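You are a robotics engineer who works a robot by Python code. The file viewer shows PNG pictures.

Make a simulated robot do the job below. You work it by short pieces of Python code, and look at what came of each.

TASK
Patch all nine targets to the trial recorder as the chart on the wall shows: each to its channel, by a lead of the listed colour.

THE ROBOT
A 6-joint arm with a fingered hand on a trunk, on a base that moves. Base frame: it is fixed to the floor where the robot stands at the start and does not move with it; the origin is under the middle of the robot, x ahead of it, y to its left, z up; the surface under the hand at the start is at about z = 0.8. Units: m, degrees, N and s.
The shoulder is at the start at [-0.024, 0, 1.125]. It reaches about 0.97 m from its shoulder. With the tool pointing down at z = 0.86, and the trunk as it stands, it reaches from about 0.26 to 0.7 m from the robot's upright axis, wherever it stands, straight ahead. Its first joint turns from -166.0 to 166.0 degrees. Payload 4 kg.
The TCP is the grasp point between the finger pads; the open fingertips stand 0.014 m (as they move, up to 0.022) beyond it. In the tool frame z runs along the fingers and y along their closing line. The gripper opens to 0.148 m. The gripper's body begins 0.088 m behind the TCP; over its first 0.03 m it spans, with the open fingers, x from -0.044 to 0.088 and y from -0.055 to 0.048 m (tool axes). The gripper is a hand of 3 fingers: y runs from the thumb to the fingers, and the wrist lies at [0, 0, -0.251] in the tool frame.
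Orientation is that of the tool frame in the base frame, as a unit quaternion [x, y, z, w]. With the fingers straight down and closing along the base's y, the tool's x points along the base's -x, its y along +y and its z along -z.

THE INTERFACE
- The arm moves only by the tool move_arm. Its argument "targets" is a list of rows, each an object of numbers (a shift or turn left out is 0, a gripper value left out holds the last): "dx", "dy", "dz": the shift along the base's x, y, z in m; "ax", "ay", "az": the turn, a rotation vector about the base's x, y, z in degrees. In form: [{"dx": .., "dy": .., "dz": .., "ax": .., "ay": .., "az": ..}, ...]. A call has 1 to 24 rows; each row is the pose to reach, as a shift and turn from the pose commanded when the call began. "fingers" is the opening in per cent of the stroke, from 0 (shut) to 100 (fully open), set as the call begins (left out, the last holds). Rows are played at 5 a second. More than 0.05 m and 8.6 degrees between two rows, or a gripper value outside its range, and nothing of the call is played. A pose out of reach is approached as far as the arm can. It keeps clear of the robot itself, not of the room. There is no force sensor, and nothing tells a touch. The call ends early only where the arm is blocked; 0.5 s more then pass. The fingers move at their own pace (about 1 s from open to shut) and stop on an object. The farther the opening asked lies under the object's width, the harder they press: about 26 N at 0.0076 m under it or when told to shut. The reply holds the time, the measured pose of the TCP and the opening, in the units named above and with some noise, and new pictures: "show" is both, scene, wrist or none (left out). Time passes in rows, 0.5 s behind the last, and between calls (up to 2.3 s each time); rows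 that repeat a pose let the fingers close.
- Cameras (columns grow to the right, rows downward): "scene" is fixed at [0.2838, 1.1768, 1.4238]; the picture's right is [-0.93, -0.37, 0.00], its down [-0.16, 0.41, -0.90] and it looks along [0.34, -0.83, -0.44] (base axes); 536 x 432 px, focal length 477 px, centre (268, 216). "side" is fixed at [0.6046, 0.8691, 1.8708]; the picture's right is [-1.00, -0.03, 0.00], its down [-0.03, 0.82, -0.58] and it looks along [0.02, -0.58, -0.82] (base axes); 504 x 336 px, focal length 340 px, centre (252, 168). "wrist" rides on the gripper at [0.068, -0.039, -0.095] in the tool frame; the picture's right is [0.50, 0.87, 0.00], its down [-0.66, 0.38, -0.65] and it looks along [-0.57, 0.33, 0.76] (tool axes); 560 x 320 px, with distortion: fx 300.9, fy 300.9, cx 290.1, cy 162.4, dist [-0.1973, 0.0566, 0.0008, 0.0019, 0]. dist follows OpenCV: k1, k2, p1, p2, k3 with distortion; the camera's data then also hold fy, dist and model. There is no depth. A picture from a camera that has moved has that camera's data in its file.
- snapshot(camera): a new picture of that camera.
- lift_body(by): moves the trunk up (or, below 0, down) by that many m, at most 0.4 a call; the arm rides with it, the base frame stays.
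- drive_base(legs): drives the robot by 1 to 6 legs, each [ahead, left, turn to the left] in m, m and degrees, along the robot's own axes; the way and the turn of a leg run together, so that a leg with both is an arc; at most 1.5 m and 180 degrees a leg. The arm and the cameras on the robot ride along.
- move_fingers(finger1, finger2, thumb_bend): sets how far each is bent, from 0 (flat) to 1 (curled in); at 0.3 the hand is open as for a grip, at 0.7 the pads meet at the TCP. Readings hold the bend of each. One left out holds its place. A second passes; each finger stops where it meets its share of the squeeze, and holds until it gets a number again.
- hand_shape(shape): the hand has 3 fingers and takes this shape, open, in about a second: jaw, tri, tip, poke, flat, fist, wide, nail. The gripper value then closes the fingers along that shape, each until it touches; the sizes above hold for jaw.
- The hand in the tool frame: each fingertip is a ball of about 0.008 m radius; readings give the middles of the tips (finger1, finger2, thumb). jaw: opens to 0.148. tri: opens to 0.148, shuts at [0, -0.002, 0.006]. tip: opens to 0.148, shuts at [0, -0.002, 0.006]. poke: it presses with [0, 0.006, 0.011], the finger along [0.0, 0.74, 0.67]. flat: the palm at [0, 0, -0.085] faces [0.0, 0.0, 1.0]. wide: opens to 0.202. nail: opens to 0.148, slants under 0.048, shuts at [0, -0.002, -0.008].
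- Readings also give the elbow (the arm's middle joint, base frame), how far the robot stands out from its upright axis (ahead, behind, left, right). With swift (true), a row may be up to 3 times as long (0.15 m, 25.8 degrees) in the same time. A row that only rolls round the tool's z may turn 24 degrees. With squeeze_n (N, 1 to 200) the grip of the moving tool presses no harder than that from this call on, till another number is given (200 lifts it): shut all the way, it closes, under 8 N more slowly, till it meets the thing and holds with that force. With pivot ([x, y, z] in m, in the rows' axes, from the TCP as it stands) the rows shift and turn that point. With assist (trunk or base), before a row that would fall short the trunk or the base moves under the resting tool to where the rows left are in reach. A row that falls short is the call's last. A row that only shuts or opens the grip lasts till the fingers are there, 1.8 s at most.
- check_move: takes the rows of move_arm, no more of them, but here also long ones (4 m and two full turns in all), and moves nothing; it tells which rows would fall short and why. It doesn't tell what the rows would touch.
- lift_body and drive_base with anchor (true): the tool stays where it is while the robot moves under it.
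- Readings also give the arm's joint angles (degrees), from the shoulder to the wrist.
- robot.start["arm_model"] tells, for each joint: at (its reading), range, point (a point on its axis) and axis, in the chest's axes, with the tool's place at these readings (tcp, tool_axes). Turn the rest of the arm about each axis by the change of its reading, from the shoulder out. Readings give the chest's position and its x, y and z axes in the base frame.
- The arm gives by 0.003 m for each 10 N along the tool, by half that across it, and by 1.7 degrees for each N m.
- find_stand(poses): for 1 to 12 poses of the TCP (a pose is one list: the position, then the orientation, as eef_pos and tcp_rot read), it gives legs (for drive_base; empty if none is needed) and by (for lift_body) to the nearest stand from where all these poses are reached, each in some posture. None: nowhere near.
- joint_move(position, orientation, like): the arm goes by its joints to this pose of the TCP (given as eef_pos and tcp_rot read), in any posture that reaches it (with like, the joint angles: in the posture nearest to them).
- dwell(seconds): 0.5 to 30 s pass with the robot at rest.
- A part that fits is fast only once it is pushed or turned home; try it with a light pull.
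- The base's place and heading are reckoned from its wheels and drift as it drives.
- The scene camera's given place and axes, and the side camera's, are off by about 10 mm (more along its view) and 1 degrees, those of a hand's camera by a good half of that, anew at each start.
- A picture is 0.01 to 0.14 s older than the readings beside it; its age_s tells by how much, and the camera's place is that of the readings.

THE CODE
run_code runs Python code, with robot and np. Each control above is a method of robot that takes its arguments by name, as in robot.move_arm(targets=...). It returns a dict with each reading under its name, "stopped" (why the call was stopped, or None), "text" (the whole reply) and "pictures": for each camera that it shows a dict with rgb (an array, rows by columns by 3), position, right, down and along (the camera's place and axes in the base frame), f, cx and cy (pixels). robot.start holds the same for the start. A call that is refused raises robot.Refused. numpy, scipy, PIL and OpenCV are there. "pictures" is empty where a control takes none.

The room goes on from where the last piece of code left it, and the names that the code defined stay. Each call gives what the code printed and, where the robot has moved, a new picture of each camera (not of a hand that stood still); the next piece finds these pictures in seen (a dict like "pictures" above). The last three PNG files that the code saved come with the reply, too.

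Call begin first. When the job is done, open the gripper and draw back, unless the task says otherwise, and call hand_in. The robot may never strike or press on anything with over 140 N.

Request:
begin()

```text
The code runs in /workdir/runs/start0.
clock: 0.0
eef_pos: [0.3447, 0.0373, 1.1484]
tcp_rot: [-0.001, 1.0, 0.0, 0.0]
width: 0.1479
shape: jaw
bend: [0.3, 0.3, 0.3]
fingertips: [[0.0712, 0.0413, 0.0051], [-0.0707, 0.0412, 0.0059], [0.0006, -0.0817, 0.0062]]
joint angles: [-6.5, -7.7, 0.0, 113.2, -0.9, 67.0, -83.2]
elbow: [0.0126, -0.003, 1.5024]
trunk travel left (down, up): [-0.275, 0.042]
robot x, y, heading: [0.0015, 0.0007, 0.2]
stands out: [0.426, 0.278, 0.353, 0.26]
chest position: [-0.0535, -0.0003, 1.1293]
chest axes: [[0.9912, 0.0, -0.1322], [0.0, 1.0, 0.0], [0.1322, 0.0, 0.9912]]
at 0 s; pictures: scene, wrist, side
```

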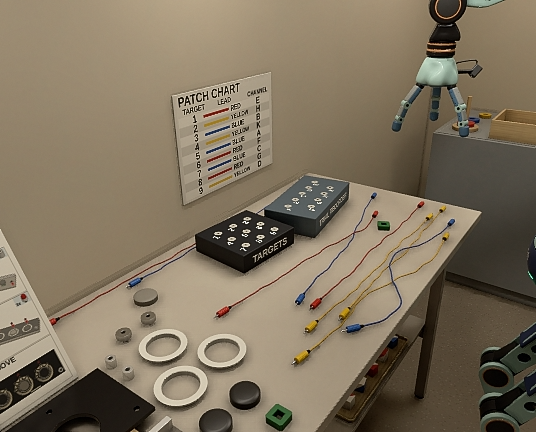

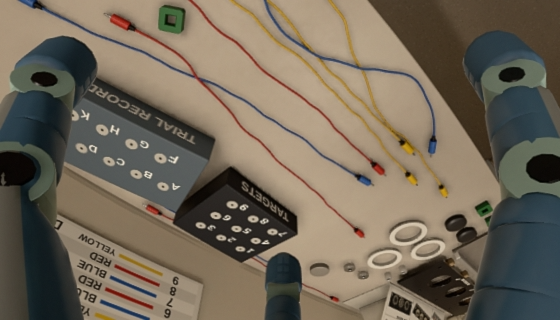

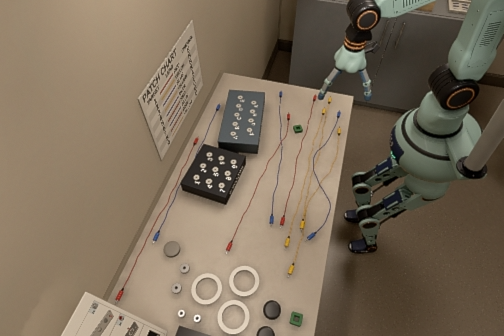

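```python
import cv2, json
from PIL import Image
print(robot.start.keys())
print(robot.start['arm_model'])
for k,p in robot.start['pictures'].items():
    print(k,{a:b for a,b in p.items() if a!='rgb'})
def up(p,name,box=None,s=3):
    im=p['rgb'] if isinstance(p,dict) else p
    if box: im=im[box[1]:box[3],box[0]:box[2]]
    Image.fromarray(cv2.resize(im,None,fx=s,fy=s,interpolation=cv2.INTER_CUBIC)).save(name)
P=robot.start['pictures']
up(P['scene'],'a.png',(160,60,290,210),7)
up(P['scene'],'b.png',(30,160,500,400),3)
up(P['side'],'c.png',(100,60,380,320),4)
```

```text
dict_keys(['stopped', 'text', 'clock', 'eef_pos', 'tcp_rot', 'width', 'shape', 'bend', 'fingertips', 'joint angles', 'elbow', 'trunk travel left (down, up)', 'robot x, y, heading', 'stands out', 'chest position', 'chest axes', 'pictures', 'arm_model'])
{'at': [-6.48, -7.72, 0.0, 113.21, -0.93, 66.95, -83.21], 'range': [[-164.0, 164.0], [-84.0, 118.0], [0.0, 0.0], [2.0, 147.0], [-164.0, 164.0], [-115.0, 115.0], [-172.0, 172.0]], 'point': [[0.03, 0.0, -0.1675], [0.03, 0.0, 0.0], [0.015, -0.0017, 0.1113], [0.0175, -0.0014, 0.3761], [0.1335, 0.0117, 0.3832], [0.3585, 0.0373, 0.3204], [0.3678, 0.0373, 0.2511]], 'axis': [[0.0, 0.0, -1.0], [-0.1128, 0.9936, 0.0], [0.0, 0.0, 0.0], [-0.1128, 0.9936, 0.0], [0.9575, 0.1087, -0.2671], [-0.1171, 0.993, -0.0156], [0.1323, 0.0, -0.9912]], 'slides': [False, False, False, False, False, False, False], 'tcp': [0.3917, 0.0373, 0.072], 'tool_axes': [[-0.9912, 0.0, -0.1323], [0.0, 1.0, 0.0], [0.1323, 0.0, -0.9912]]}
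scene {'position': array([0.2838, 1.1768, 1.4238]), 'right': array([-0.9279, -0.3729,  0.    ]), 'down': array([-0.1636,  0.4071, -0.8986]), 'along': array([ 0.3351, -0.8338, -0.4388]), 'f': 477.4, 'cx': 268.0, 'cy': 216.0, 'age_s': 0.093}
wrist {'position': array([ 2.7540e-01, -2.0000e-04,  1.2416e+00]), 'right': array([-0.5005,  0.8657,  0.001 ]), 'down': array([0.6556, 0.3783, 0.6535]), 'along': array([ 0.5654,  0.3277, -0.7569]), 'f': 300.9, 'cx': 290.1, 'cy': 162.4, 'fy': 300.9, 'dist': array([-0.1973,  0.0566,  0.0008,  0.0019,  0.    ]), 'model': 'radial', 'age_s': 0.049}
side {'position': array([0.6046, 0.8691, 1.8708]), 'right': array([-0.9995, -0.0317,  0.    ]), 'down': array([-0.0259,  0.8169, -0.5762]), 'along': array([ 0.0183, -0.5759, -0.8173]), 'f': 340.4, 'cx': 252.0, 'cy': 168.0, 'age_s': 0.104}
at 0 s; pictures: a.png, b.png, c.png
```

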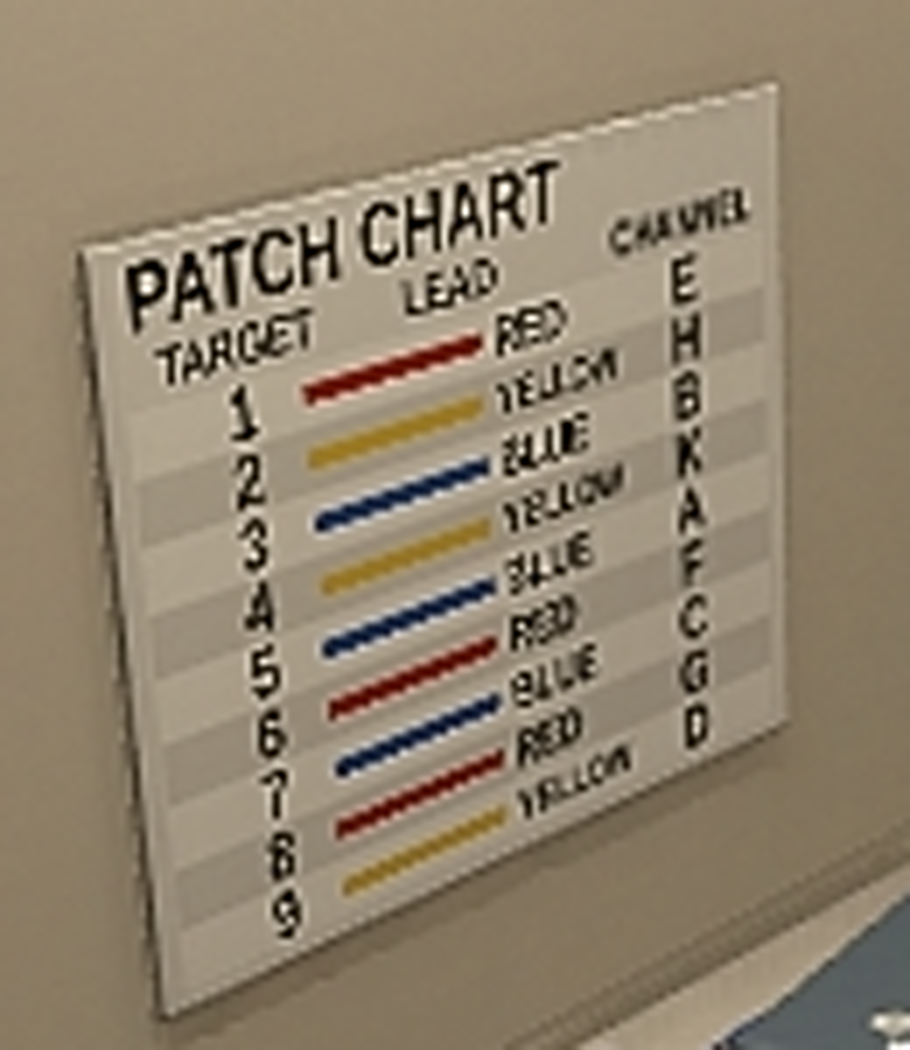

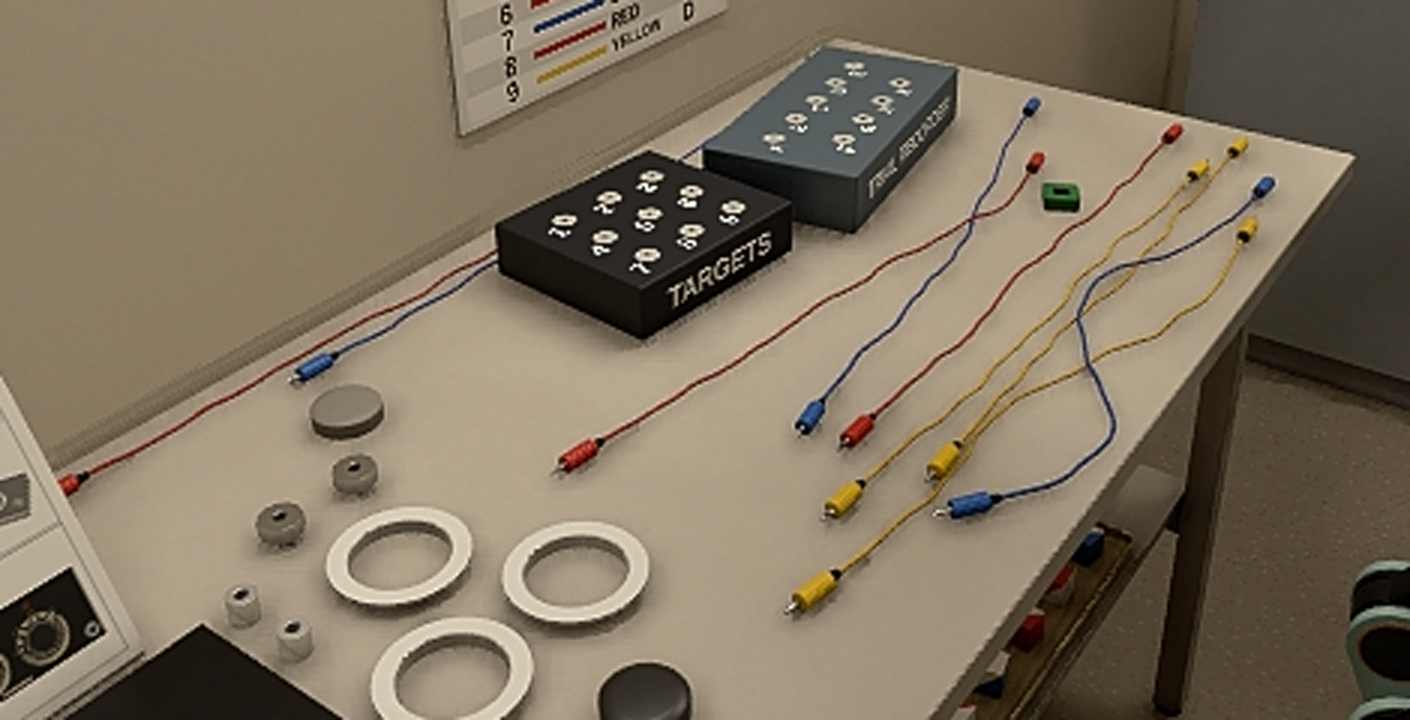

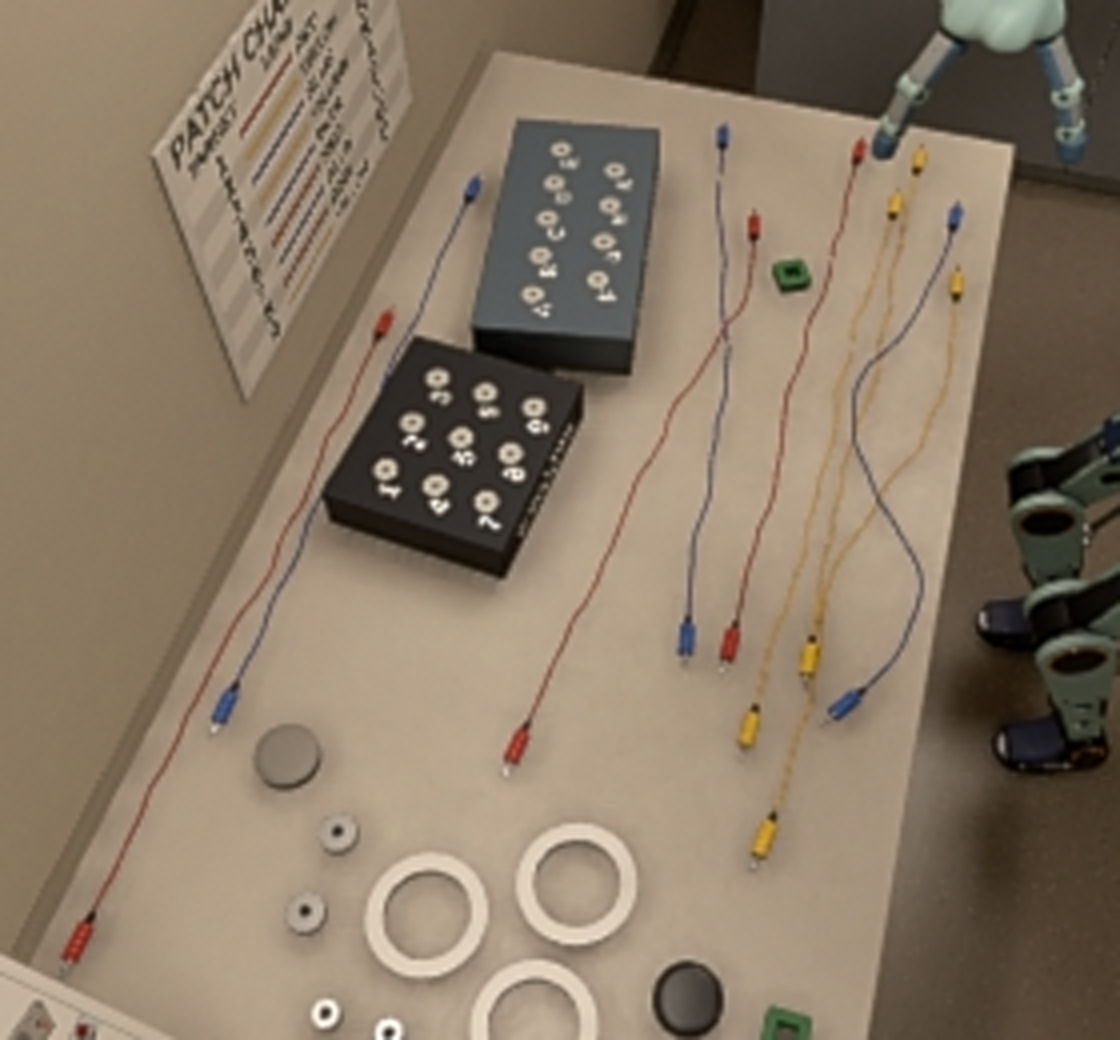

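```python
from scipy.spatial.transform import Rotation as Rot
np.set_printoptions(precision=4,suppress=True,linewidth=160)
def ray(p,uv):
    u,v=uv
    if 'dist' in p:
        K=np.array([[p['f'],0,p['cx']],[0,p['fy'],p['cy']],[0,0,1]])
        x,y=cv2.undistortPointsIter(np.array([[[u,v]]],float),K,np.array(p['dist'],float),None,None,(3,100,1e-10))[0,0]
    else:
        x,y=(u-p['cx'])/p['f'],(v-p['cy'])/p['f']
    d=x*np.array(p['right'])+y*np.array(p['down'])+np.array(p['along'])
    return np.array(p['position']),d/np.linalg.norm(d)
def onz(p,uv,z):
    o,d=ray(p,uv); return o+d*(z-o[2])/d[2]
def proj(p,X):
    X=np.atleast_2d(X)-np.array(p['position'])
    c=np.stack([X@p['right'],X@p['down'],X@p['along']],1)
    x,y=c[:,0]/c[:,2],c[:,1]/c[:,2]
    if 'dist' in p:
        k1,k2,p1,p2,k3=p['dist']; r2=x*x+y*y; g=1+k1*r2+k2*r2*r2+k3*r2**3
        x,y=x*g+2*p1*x*y+p2*(r2+2*x*x), y*g+p1*(r2+2*y*y)+2*p2*x*y
    return np.stack([x*p['f']+p['cx'],y*p.get('fy',p['f'])+p['cy']],1)
def tri(obs):
    A=np.zeros((3,3));b=np.zeros(3);rs=[]
    for p,uv in obs:
        o,d=ray(p,uv);M=np.eye(3)-np.outer(d,d);A+=M;b+=M@o;rs.append((o,M))
    X=np.linalg.solve(A,b)
    return X,[round(float(np.linalg.norm(M@(X-o))),4) for o,M in rs]
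sd=lambda x,y:(100+x/4,60+y/4)
sc=lambda x,y:(30+x/3,160+y/3)
pl={'b1L':((686,640),(810,415)),'r1L':((730,645),(857,430)),'y1L':((748,730),(843,498)),'y2L':((810,660),(944,460)),'y3L':((764,838),(813,592)),'b2L':((845,705),(968,505)),'r2L':((516,747),(578,455)),'b3L':((225,708),(313,368)),
'b1R':((723,138),(1031,106)),'r2R':((754,226),(1036,161)),'r1R':((858,153),(1173,133)),'yaR':((895,206),(1198,171)),'ybR':((919,160),(1238,148)),'b2R':((955,216),(1264,186)),'y3R':((957,285),(1247,230)),
'T1':((386,469),(565,220)),'T3':((437,378),(651,177)),'T7':((487,502),(648,255)),'T9':((533,408),(733,207)),'A':((533,295),(776,138)),'E':((561,149),(855,66)),'F':((598,280),(847,140)),'K':((616,171),(901,83))}
for k,(a,b) in pl.items():
    print(k,*tri([(P['side'],sd(*a)),(P['scene'],sc(*b))]),onz(P['side'],sd(*a),0.807))
for k,a in {'r3L':(78,940),'r3R':(384,324),'b3R':(472,190),'c1':(495,53),'c2':(1013,145),'c3':(868,1035),'c4':(30,970),'green':(791,273)}.items(): print(k,onz(P['side'],sd(*a),0.807))
```

```text
b1L [0.5511 0.3215 0.7785] [0.002, 0.002] [0.5542 0.3369 0.807 ]
r1L [0.5125 0.325  0.7778] [0.0015, 0.0015] [0.5163 0.3404 0.807 ]
y1L [0.4988 0.4044 0.7779] [0.0016, 0.0016] [0.503  0.4176 0.807 ]
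y2L [0.443  0.3384 0.7797] [0.0013, 0.0013] [0.4482 0.3524 0.807 ]
y3L [0.489  0.4966 0.7748] [0.0004, 0.0004] [0.4928 0.5078 0.807 ]
b2L [0.4155 0.3797 0.7787] [0.0009, 0.0009] [0.4211 0.3928 0.807 ]
r2L [0.6957 0.4236 0.7725] [0.0015, 0.0015] [0.6939 0.4385 0.807 ]
b3L [0.9518 0.3934 0.7657] [0.0012, 0.0012] [0.9396 0.412  0.807 ]
b1R [ 0.5063 -0.3213  0.7806] [0.0034, 0.0034] [ 0.5117 -0.29    0.807 ]
r2R [ 0.4748 -0.1835  0.7796] [0.0031, 0.0031] [ 0.4808 -0.155   0.807 ]
r1R [ 0.3515 -0.3     0.7824] [0.0043, 0.0043] [ 0.3613 -0.2706  0.807 ]
yaR [ 0.3174 -0.2173  0.7813] [0.0033, 0.0033] [ 0.3274 -0.1896  0.807 ]
ybR [ 0.2834 -0.2919  0.7805] [0.0032, 0.0032] [ 0.2943 -0.2616  0.807 ]
b2R [ 0.2535 -0.2017  0.7836] [0.0032, 0.0032] [ 0.2641 -0.1766  0.807 ]
y3R [ 0.2631 -0.1011  0.7829] [0.0028, 0.0028] [ 0.2734 -0.0779  0.807 ]
T1 [0.8319 0.1747 0.8177] [0.0012, 0.0012] [0.8352 0.1685 0.807 ]
T3 [0.7956 0.0674 0.818 ] [0.0013, 0.0013] [0.7986 0.0599 0.807 ]
T7 [0.7347 0.2095 0.8203] [0.0014, 0.0014] [0.7375 0.202  0.807 ]
T9 [0.6989 0.1027 0.8215] [0.002, 0.002] [0.7019 0.0934 0.807 ]
A [ 0.7063 -0.0312  0.8315] [0.0027, 0.0027] [ 0.711  -0.0504  0.807 ]
E [ 0.6892 -0.2426  0.8311] [0.0025, 0.0025] [ 0.6933 -0.2665  0.807 ]
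F [ 0.6413 -0.0548  0.8302] [0.0033, 0.0033] [ 0.6449 -0.073   0.807 ]
K [ 0.6279 -0.2077  0.8338] [0.0027, 0.0027] [ 0.6308 -0.2336  0.807 ]
r3L [1.0144 0.6024 0.807 ]
r3R [ 0.8594 -0.007   0.807 ]
b3R [ 0.7872 -0.1992  0.807 ]
c1 [ 0.7802 -0.4275  0.807 ]
c2 [ 0.1864 -0.289   0.807 ]
c3 [0.4221 0.6507 0.807 ]
c4 [1.0447 0.6251 0.807 ]
green [ 0.4443 -0.0891  0.807 ]
at 0 s; pictures: none, as the robot has not moved
```

```python
import time
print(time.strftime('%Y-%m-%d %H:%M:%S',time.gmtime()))
print(robot.start['text'])
ims=[]
def Z(f): return [dict(dx=0)]*f
for sh in ['jaw','tri','tip','nail']:
    r=robot.hand_shape(shape=sh)
    for f in [40,25,15,0]:
        r=robot.move_arm(targets=Z(3),fingers=f)
        print(sh,f,r['width'],r['bend'],r['fingertips'])
        if f==15:
            a=robot.snapshot(camera='scene')['pictures']['scene']['rgb'][20:170,380:500]
            b=robot.snapshot(camera='wrist')['pictures']['wrist']['rgb']
            a=cv2.resize(a,(256,320),interpolation=cv2.INTER_CUBIC)
            ims.append(np.hstack([a,b]))
Image.fromarray(np.vstack(ims)).save('a.png')
print(r['text'])
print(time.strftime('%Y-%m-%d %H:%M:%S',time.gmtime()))
```

```text
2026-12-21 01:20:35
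clock: 0.0
eef_pos: [0.3447, 0.0373, 1.1484]
tcp_rot: [-0.001, 1.0, 0.0, 0.0]
width: 0.1479
shape: jaw
bend: [0.3, 0.3, 0.3]
fingertips: [[0.0712, 0.0413, 0.0051], [-0.0707, 0.0412, 0.0059], [0.0006, -0.0817, 0.0062]]
joint angles: [-6.5, -7.7, 0.0, 113.2, -0.9, 67.0, -83.2]
elbow: [0.0126, -0.003, 1.5024]
trunk travel left (down, up): [-0.275, 0.042]
robot x, y, heading: [0.0015, 0.0007, 0.2]
stands out: [0.426, 0.278, 0.353, 0.26]
chest position: [-0.0535, -0.0003, 1.1293]
chest axes: [[0.9912, 0.0, -0.1322], [0.0, 1.0, 0.0], [0.1322, 0.0, 0.9912]]
jaw 40 0.0597 [0.54, 0.54, 0.54] [[0.0334, 0.0187, 0.0063], [-0.0326, 0.0196, 0.0053], [0.0002, -0.0382, 0.006]]
jaw 25 0.0378 [0.6, 0.6, 0.6] [[0.023, 0.0126, 0.0052], [-0.0227, 0.0128, 0.005], [-0.0002, -0.0259, 0.0057]]
jaw 15 0.0226 [0.64, 0.64, 0.64] [[0.0167, 0.0087, 0.0056], [-0.0173, 0.0093, 0.0063], [-0.0003, -0.0183, 0.006]]
jaw 0 0.0 [0.71, 0.71, 0.7] [[0.0049, 0.003, 0.0063], [-0.0047, 0.0024, 0.0058], [-0.0002, -0.0052, 0.0047]]
tri 40 0.0586 [0.54, 0.54, 0.54] [[0.0316, 0.0176, 0.0063], [-0.0317, 0.0179, 0.006], [0.0001, -0.0381, 0.0061]]
tri 25 0.0375 [0.61, 0.61, 0.6] [[0.0221, 0.0132, 0.0053], [-0.0218, 0.0131, 0.0045], [0.0001, -0.0262, 0.0057]]
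tri 15 0.0219 [0.66, 0.66, 0.64] [[0.015, 0.0087, 0.0052], [-0.0156, 0.008, 0.005], [0.0003, -0.017, 0.005]]
tri 0 0.0002 [0.71, 0.71, 0.7] [[0.0047, 0.0029, 0.0061], [-0.0044, 0.003, 0.0057], [-0.0001, -0.0049, 0.0053]]
tip 40 0.0574 [0.54, 0.54, 0.54] [[0.0317, 0.0194, 0.006], [-0.0323, 0.0187, 0.0062], [-0.0002, -0.0379, 0.0065]]
tip 25 0.0367 [0.6, 0.6, 0.6] [[0.0219, 0.0134, 0.006], [-0.0215, 0.0126, 0.0059], [-0.0003, -0.0261, 0.0062]]
tip 15 0.0233 [0.65, 0.65, 0.64] [[0.0155, 0.009, 0.0046], [-0.0163, 0.009, 0.005], [-0.0001, -0.0192, 0.0055]]
tip 0 0.0 [0.71, 0.71, 0.7] [[0.0051, 0.0036, 0.0065], [-0.0051, 0.0041, 0.0059], [0.0002, -0.0052, 0.0047]]
nail 40 0.0588 [0.57, 0.57, 0.47] [[0.0293, 0.0169, -0.0025], [-0.03, 0.0171, -0.002], [0.0004, -0.036, -0.0008]]
nail 25 0.0372 [0.65, 0.65, 0.53] [[0.0223, 0.0131, -0.0081], [-0.0222, 0.0128, -0.0081], [0.0001, -0.0263, -0.0085]]
nail 15 0.022 [0.7, 0.7, 0.57] [[0.0158, 0.0105, -0.0083], [-0.0168, 0.01, -0.0083], [0.0004, -0.0184, -0.0077]]
nail 0 0.0 [0.75, 0.75, 0.84] [[0.0053, 0.0043, -0.0083], [-0.0042, 0.0046, -0.0097], [-0.0003, -0.0051, -0.0092]]
clock: 30.8
eef_pos: [0.3447, 0.0373, 1.1484]
tcp_rot: [-0.001, 1.0, 0.0, 0.0]
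width: 0.0
shape: nail
bend: [0.75, 0.75, 0.84]
fingertips: [[0.0053, 0.0043, -0.0083], [-0.0042, 0.0046, -0.0097], [-0.0003, -0.0051, -0.0092]]
joint angles: [-6.5, -7.7, 0.0, 113.2, -0.9, 67.0, -83.2]
elbow: [0.0126, -0.003, 1.5024]
joints allow a turn about the tool's z of: [250.0, -90.0]
trunk travel left (down, up): [-0.275, 0.042]
robot x, y, heading: [0.0015, 0.0007, 0.2]
stands out: [0.401, 0.278, 0.353, 0.26]
chest position: [-0.0535, -0.0003, 1.1293]
chest axes: [[0.9912, 0.0, -0.1322], [0.0, 1.0, 0.0], [0.1322, 0.0, 0.9912]]
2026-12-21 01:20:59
at 31 s; pictures: scene, wrist, side, a.png
```

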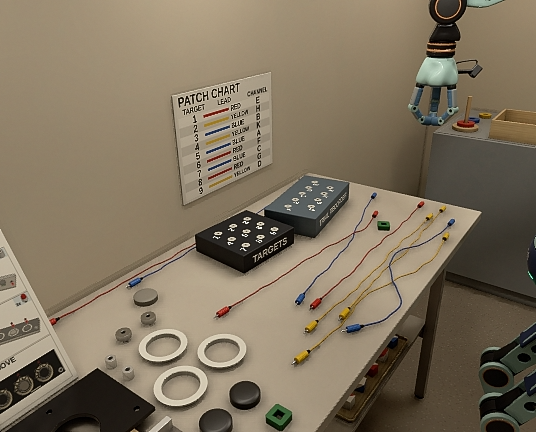

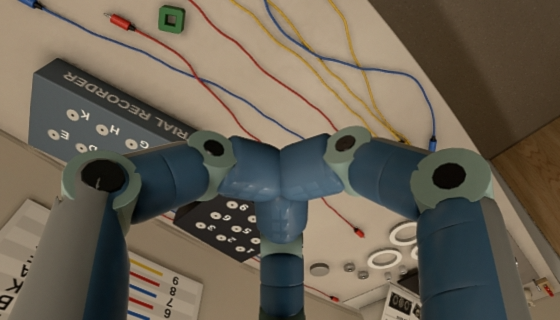

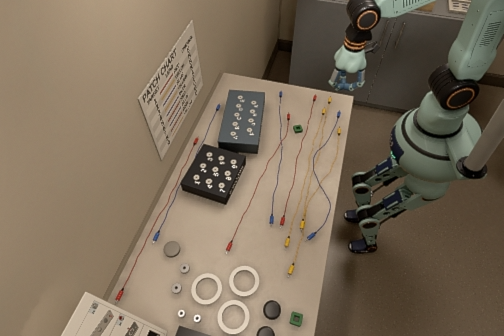

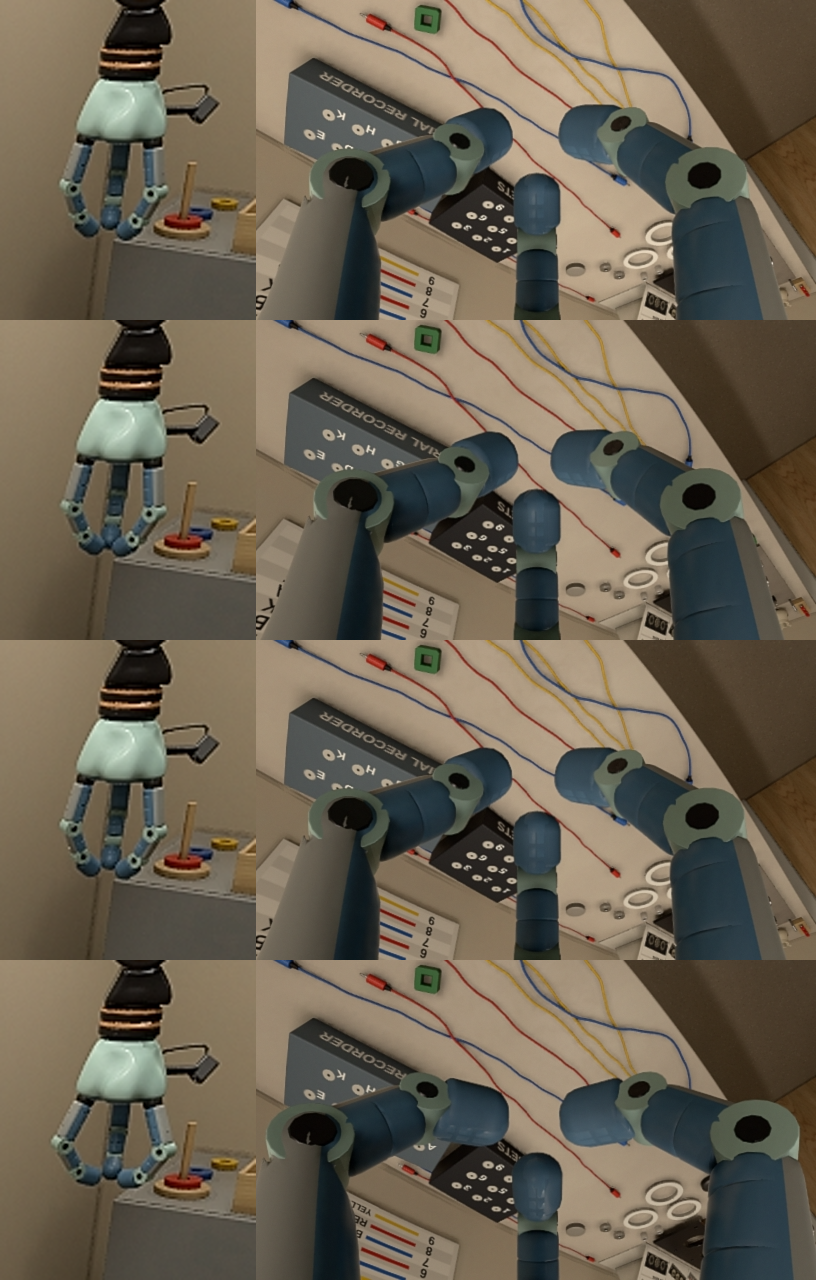

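```python
S={'r':r}
def cur():
    r=S['r']; return np.array(r['eef_pos'],float),Rot.from_quat(r['tcp_rot']).as_matrix()
def mkrows(p0,R0,way,step=0.03,ang=6.0):
    rows=[];pa,Ra=p0,R0
    for p1,R1 in way:
        p1=np.array(p1,float)
        if R1 is None: R1=Ra
        rv=Rot.from_matrix(R1@Ra.T).as_rotvec()
        n=max(1,int(np.ceil(np.linalg.norm(p1-pa)/step-1e-6)),int(np.ceil(np.degrees(np.linalg.norm(rv))/ang-1e-6)))
        for i in range(1,n+1):
            rows.append((pa+(p1-pa)*i/n,Rot.from_rotvec(rv*i/n).as_matrix()@Ra))
        pa,Ra=p1,R1
    return rows
def fmt(rows,p0,R0):
    out=[]
    for p,R in rows:
        d=p-p0;a=np.degrees(Rot.from_matrix(R@R0.T).as_rotvec())
        out.append(dict(dx=float(d[0]),dy=float(d[1]),dz=float(d[2]),ax=float(a[0]),ay=float(a[1]),az=float(a[2])))
    return out
def path(way,step=0.03,ang=6.0,**kw):
    p0,R0=cur()
    rows=mkrows(p0,R0,way,step,ang)
    while rows:
        ch,rows=rows[:20],rows[20:]
        r=robot.move_arm(targets=fmt(ch,p0,R0),**kw); S['r']=r
        kw.pop('fingers',None)
        if r['stopped']:
            print('STOPPED',r['stopped']); return False
        p0,R0=ch[-1]
    p,R=cur()
    e=np.linalg.norm(p-p0); ea=np.degrees(Rot.from_matrix(R@R0.T).magnitude())
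    if e>0.003 or ea>1.5: print('off by',p-p0,round(ea,1))
    return True
def go(p,R=None,**kw): return path([(p,R)],**kw)
def rel(d,**kw):
    p,R=cur(); return go(p+np.array(d,float),R,**kw)
def chk(way):
    p0,R0=cur()
    return robot.check_move(targets=fmt([(np.array(p,float),R) for p,R in way],p0,R0))['text']
def snap(c='wrist'):
    r=robot.snapshot(camera=c); p=r['pictures'][c]
    if 'eef_pos' in r: S['r']=r
    p['tcp']=cur(); return p
def st():
    r=S['r']; print('pos',r['eef_pos'],'q',r['joint angles'],'w',r['width'],r['bend'],r['fingertips'],'base',r['robot x, y, heading'],'t',r['clock'])
def hv(deg): return np.array([np.cos(np.radians(deg)),np.sin(np.radians(deg)),0])
UP=np.array([0,0,1.])
def Rtilt(yaw,tilt):
    # tool down; thumb (-y) points along heading yaw; tilt>0 swings tool z toward that heading (thumb rises)
    e=hv(yaw);t=np.radians(tilt)
    z=e*np.sin(t)-UP*np.cos(t); y=-(e*np.cos(t)+UP*np.sin(t))
    return np.stack([np.cross(y,z),y,z],1)
def pose(p,R): return list(map(float,p))+list(map(float,Rot.from_matrix(R).as_quat()))
print(Rtilt(-90,0))
for nm,ps in {'T1':[pose([0.83,0.17,0.86],Rtilt(166,-30))],'T1v':[pose([0.83,0.17,0.86],Rtilt(166,0))],'b3L':[pose([0.95,0.39,0.79],Rtilt(76,55))],'r3L':[pose([1.03,0.59,0.79],Rtilt(76,55))],'r3R':[pose([0.86,-0.03,0.79],Rtilt(-104,0))],'y3R':[pose([0.263,-0.1,0.79],Rtilt(-104,55))]}.items():
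    print(nm,robot.find_stand(poses=ps)['text'])
print(onz(P['side'],(346,217),0.03),onz(P['side'],(350,246),0.03))
print(snap().keys())
print(chk([([0.83,0.17,0.86],Rtilt(166,-30))]))
```

```text
[[-1. -0.  0.]
 [-0.  1. -0.]
 [ 0. -0. -1.]]
T1 legs: [[0.15, 0.15, 0.0]]
by: 0.0
T1v legs: [[0.225, 0.3, 0.0]]
by: 0.0
b3L legs: None
by: None
r3L legs: None
by: None
r3R legs: None
by: None
y3R legs: []
by: 0.0
[ 0.07   -0.0859  0.03  ] [0.0706 0.0977 0.03  ]
dict_keys(['position', 'right', 'down', 'along', 'f', 'cx', 'cy', 'fy', 'dist', 'model', 'age_s', 'rgb', 'tcp'])
would fall short: row 1 (row 1: the arm is stretched; short by 0.042 m and 8.0 degrees; no clear posture reaches the last pose from here; it does with the base 0.1 m ahead and 0.0 to the left; with assist the robot looks for a place from which the rows are in reach)
fingertips at the last pose, as now bent (base frame): [[0.829, 0.175, 0.87], [0.827, 0.165, 0.87], [0.82, 0.172, 0.866]]
at 31 s; pictures: scene, wrist, side
```

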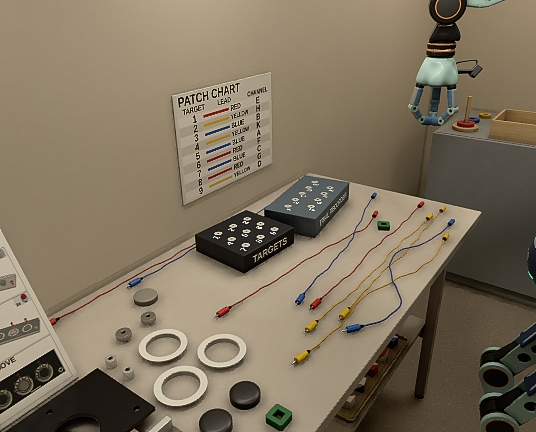

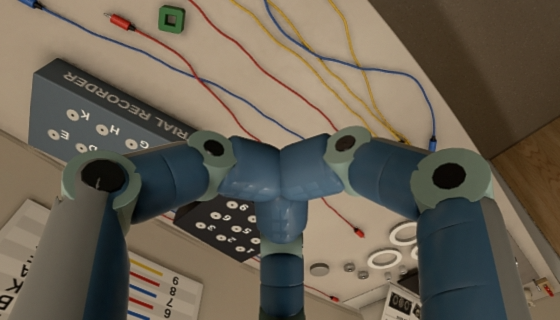

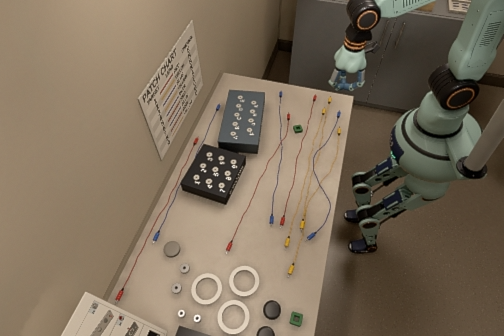

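```python
w=snap(); p,R=cur()
CT=R.T@(w['position']-p); CR=R.T@np.stack([w['right'],w['down'],w['along']],1)
print(CT,CR)
S['r']=robot.hand_shape(shape='jaw')
V={}
go([0.58,0.05,1.0],Rtilt(-90,0)); V['a']=snap(); st()
go([0.60,-0.18,0.98],Rtilt(-90,0)); V['b']=snap(); st()
Rc=Rot.from_euler('y',-40,degrees=True).as_matrix()@Rtilt(-125,0)
go([0.66,0.0,1.05],Rc); V['c']=snap(); st()
up(V['a'],'a.png',s=2);up(V['b'],'b.png',s=2);up(V['c']['rgb'][::-1,::-1].copy(),'c.png',s=2)
```

```text
[ 0.0694 -0.0373 -0.0932] [[ 0.4988 -0.6564 -0.5661]
 [ 0.8667  0.377   0.3267]
 [-0.001  -0.6535  0.7569]]
pos [0.5807, 0.0507, 0.9996] q [-5.0, 35.2, 0.0, 74.5, -0.7, 62.9, -84.7] w 0.1471 [0.3, 0.3, 0.31] [[0.0708, 0.0413, 0.0059], [-0.0712, 0.0417, 0.0055], [0.0001, -0.0821, 0.0057]] base [0.0015, 0.0007, 0.2] t 34.2
pos [0.5984, -0.1806, 0.9805] q [16.7, 43.8, 0.0, 61.8, 2.5, 67.2, -107.5] w 0.1471 [0.3, 0.3, 0.31] [[0.0708, 0.0413, 0.0059], [-0.0712, 0.0417, 0.0055], [0.0001, -0.0821, 0.0057]] base [0.0015, 0.0007, 0.2] t 36.3
pos [0.6596, 0.0014, 1.0501] q [-0.2, 23.7, 0.0, 96.8, -1.6, 11.9, -53.5] w 0.1471 [0.3, 0.3, 0.31] [[0.0708, 0.0413, 0.0059], [-0.0712, 0.0417, 0.0055], [0.0001, -0.0821, 0.0057]] base [0.0015, 0.0007, 0.2] t 38.5
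at 39 s; pictures: scene, wrist, side, a.png, b.png, c.png
```

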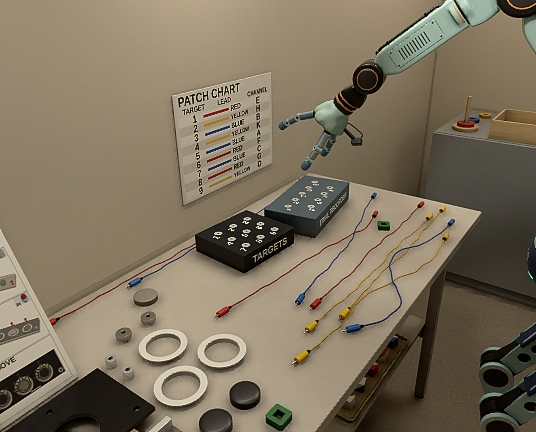

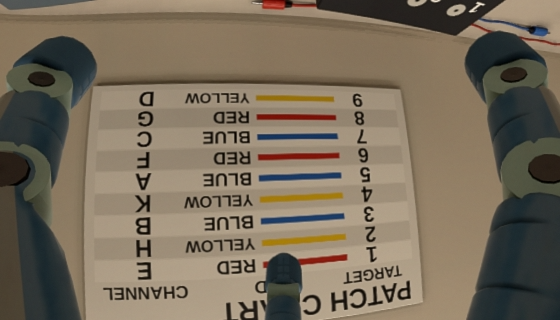

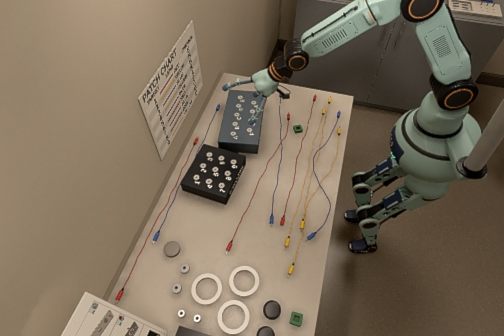

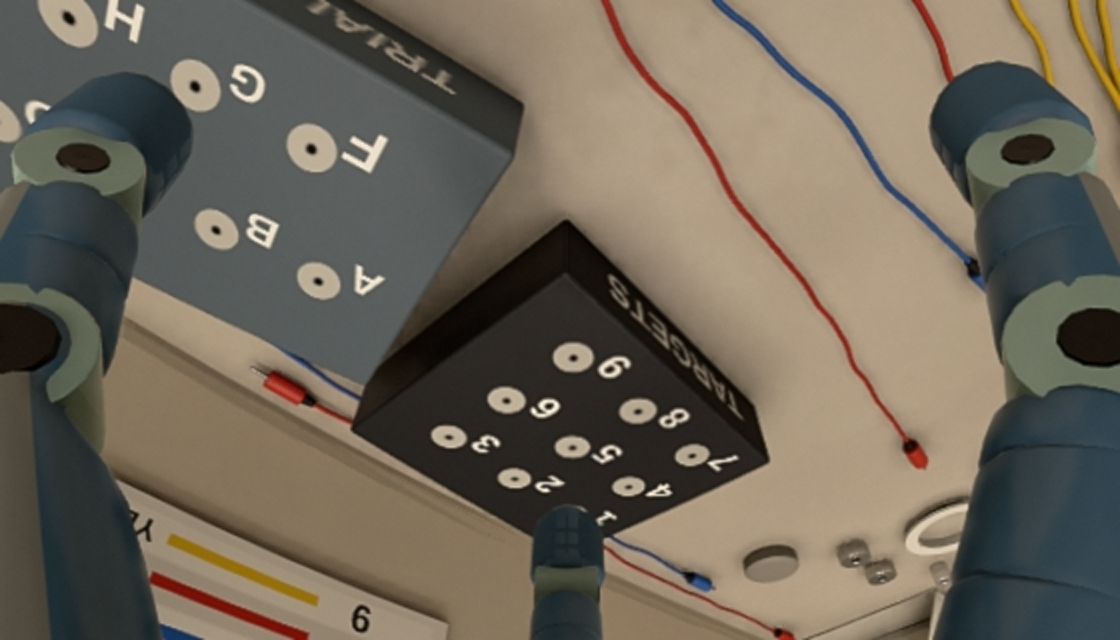

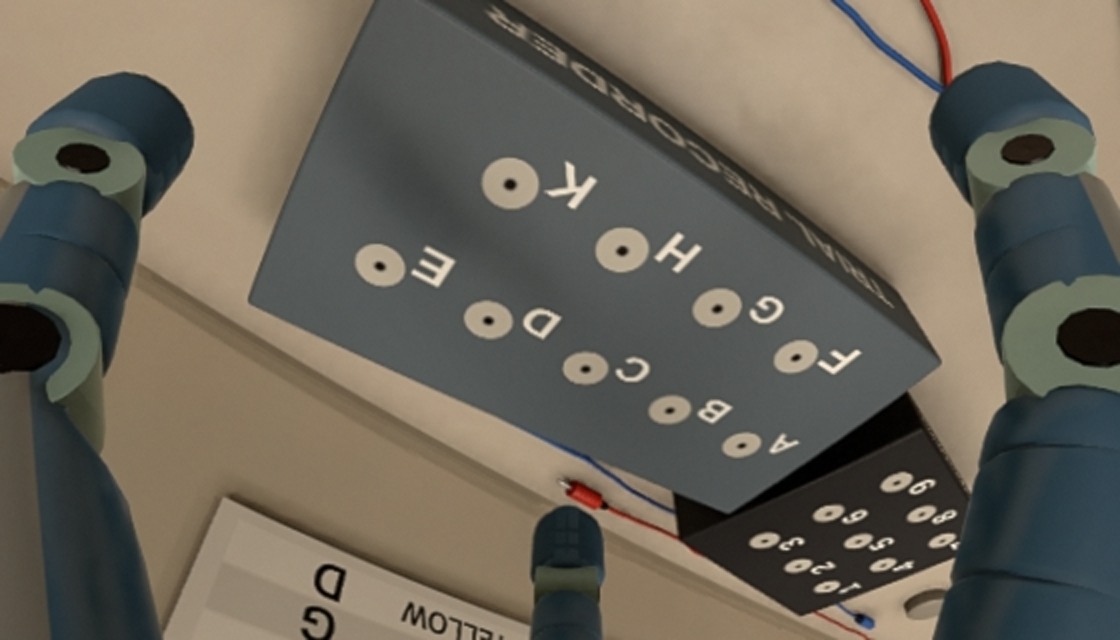

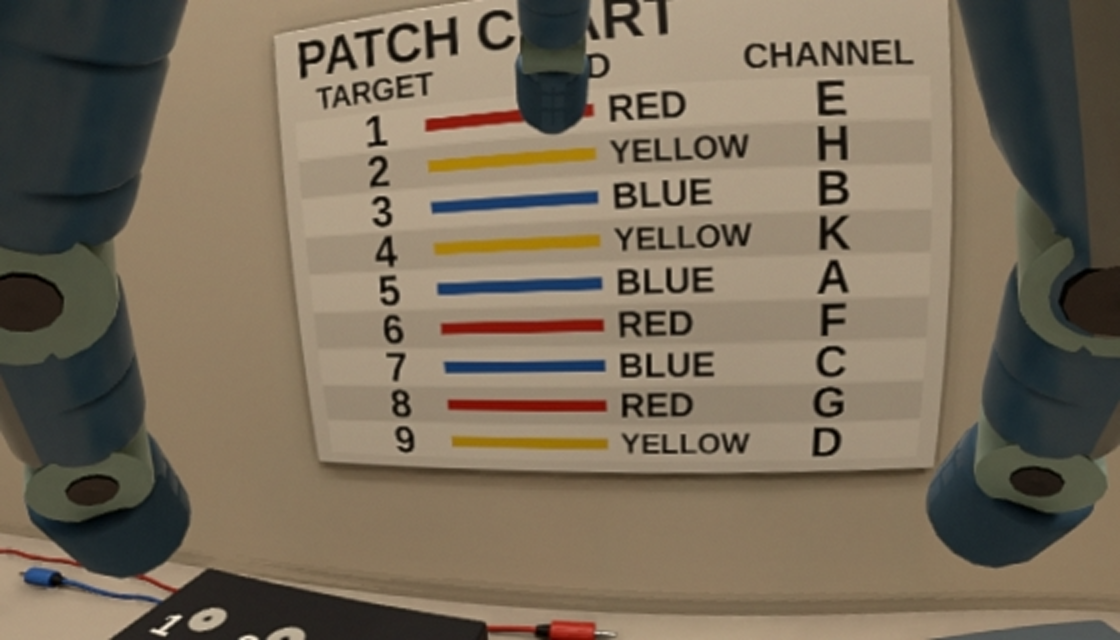

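```python
views=[V['a'],V['b']]
def Rl(yaw,lean,az):
    # tool down with thumb heading yaw, then leaned so that tool z swings by lean toward azimuth az
    return Rot.from_rotvec(np.cross(-UP,hv(az))*np.radians(lean)).as_matrix()@Rtilt(yaw,0)
for p,R in [([0.66,0.10,0.95],Rl(-120,10,0)),([0.68,0.08,0.95],Rl(-60,15,0)),([0.68,0.02,0.95],Rl(-20,15,0)),([0.68,-0.12,0.95],Rl(20,20,0)),([0.66,-0.15,0.94],Rl(-30,10,0)),([0.64,-0.12,0.93],Rl(-110,0,0)),([0.64,-0.06,0.95],Rl(-170,5,0)),([0.66,0.16,0.96],Rl(-170,10,0)),([0.66,0.10,0.96],Rl(140,25,0)),([0.64,-0.1,0.96],Rl(130,25,0))]:
    ok=go(p,R); st(); views.append(snap())
def sheet(ims,name,n=3,s=1):
    ims=[i['rgb'] if isinstance(i,dict) else i for i in ims]
    while len(ims)%n: ims.append(np.zeros_like(ims[0]))
    up(np.vstack([np.hstack(ims[i:i+n]) for i in range(0,len(ims),n)]),name,s=s)
sheet(views,'a.png')
```

```text
pos [0.6614, 0.0982, 0.9505] q [-9.0, 46.0, 0.0, 63.1, -3.6, 53.7, -49.4] w 0.1471 [0.3, 0.3, 0.31] [[0.0708, 0.0413, 0.0059], [-0.0712, 0.0417, 0.0055], [0.0001, -0.0821, 0.0057]] base [0.0015, 0.0007, 0.2] t 40.2
pos [0.6785, 0.0808, 0.9498] q [-7.3, 45.3, 0.0, 65.2, -3.6, 47.4, -110.7] w 0.1471 [0.3, 0.3, 0.31] [[0.0708, 0.0413, 0.0059], [-0.0712, 0.0417, 0.0055], [0.0001, -0.0821, 0.0057]] base [0.0015, 0.0007, 0.2] t 42.7
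pos [0.6804, 0.0196, 0.9503] q [-1.7, 44.4, 0.0, 67.0, -0.5, 45.8, -158.1] w 0.1471 [0.3, 0.3, 0.31] [[0.0708, 0.0413, 0.0059], [-0.0712, 0.0417, 0.0055], [0.0001, -0.0821, 0.0057]] base [0.0015, 0.0007, 0.2] t 44.4
off by [-0.0009  0.0996 -0.0007] 29.0
pos [0.6791, -0.0204, 0.9493] q [1.6, 43.6, 0.0, 69.0, -0.2, 43.3, -172.5] w 0.1471 [0.3, 0.3, 0.31] [[0.0708, 0.0413, 0.0059], [-0.0712, 0.0417, 0.0055], [0.0001, -0.0821, 0.0057]] base [0.0015, 0.0007, 0.2] t 45.3
off by [-0.0007  0.0016  0.0029] 0.3
pos [0.6593, -0.1484, 0.9429] q [13.4, 48.1, 0.0, 60.3, 5.3, 54.7, -165.9] w 0.1471 [0.3, 0.3, 0.31] [[0.0708, 0.0413, 0.0059], [-0.0712, 0.0417, 0.0055], [0.0001, -0.0821, 0.0057]] base [0.0015, 0.0007, 0.2] t 46.8
off by [ 0.0025 -0.001  -0.002 ] 0.6
pos [0.6425, -0.121, 0.928] q [10.4, 53.1, 0.0, 51.9, 1.2, 67.7, -80.4] w 0.1471 [0.3, 0.3, 0.31] [[0.0708, 0.0413, 0.0059], [-0.0712, 0.0417, 0.0055], [0.0001, -0.0821, 0.0057]] base [0.0015, 0.0007, 0.2] t 50.0
pos [0.6398, -0.0582, 0.9505] q [5.3, 44.6, 0.0, 65.1, 1.2, 57.4, -15.8] w 0.1471 [0.3, 0.3, 0.31] [[0.0708, 0.0413, 0.0059], [-0.0712, 0.0417, 0.0055], [0.0001, -0.0821, 0.0057]] base [0.0015, 0.0007, 0.2] t 52.5
pos [0.6605, 0.1573, 0.9602] q [-14.2, 48.0, 0.0, 57.7, -5.1, 57.9, 6.1] w 0.1471 [0.3, 0.3, 0.31] [[0.0708, 0.0413, 0.0059], [-0.0712, 0.0417, 0.0055], [0.0001, -0.0821, 0.0057]] base [0.0015, 0.0007, 0.2] t 54.5
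pos [0.6597, 0.1016, 0.9594] q [-10.2, 36.8, 0.0, 83.3, -11.9, 27.9, 59.3] w 0.1471 [0.3, 0.3, 0.31] [[0.0708, 0.0413, 0.0059], [-0.0712, 0.0417, 0.0055], [0.0001, -0.0821, 0.0057]] base [0.0015, 0.0007, 0.2] t 56.8
off by [-0.0017 -0.0025 -0.0006] 0.1
pos [0.6383, -0.1025, 0.9594] q [10.7, 34.3, 0.0, 88.0, 13.0, 26.2, 29.3] w 0.1471 [0.3, 0.3, 0.31] [[0.0708, 0.0413, 0.0059], [-0.0712, 0.0417, 0.0055], [0.0001, -0.0821, 0.0057]] base [0.0015, 0.0007, 0.2] t 58.7
at 59 s; pictures: scene, wrist, side, a.png
```

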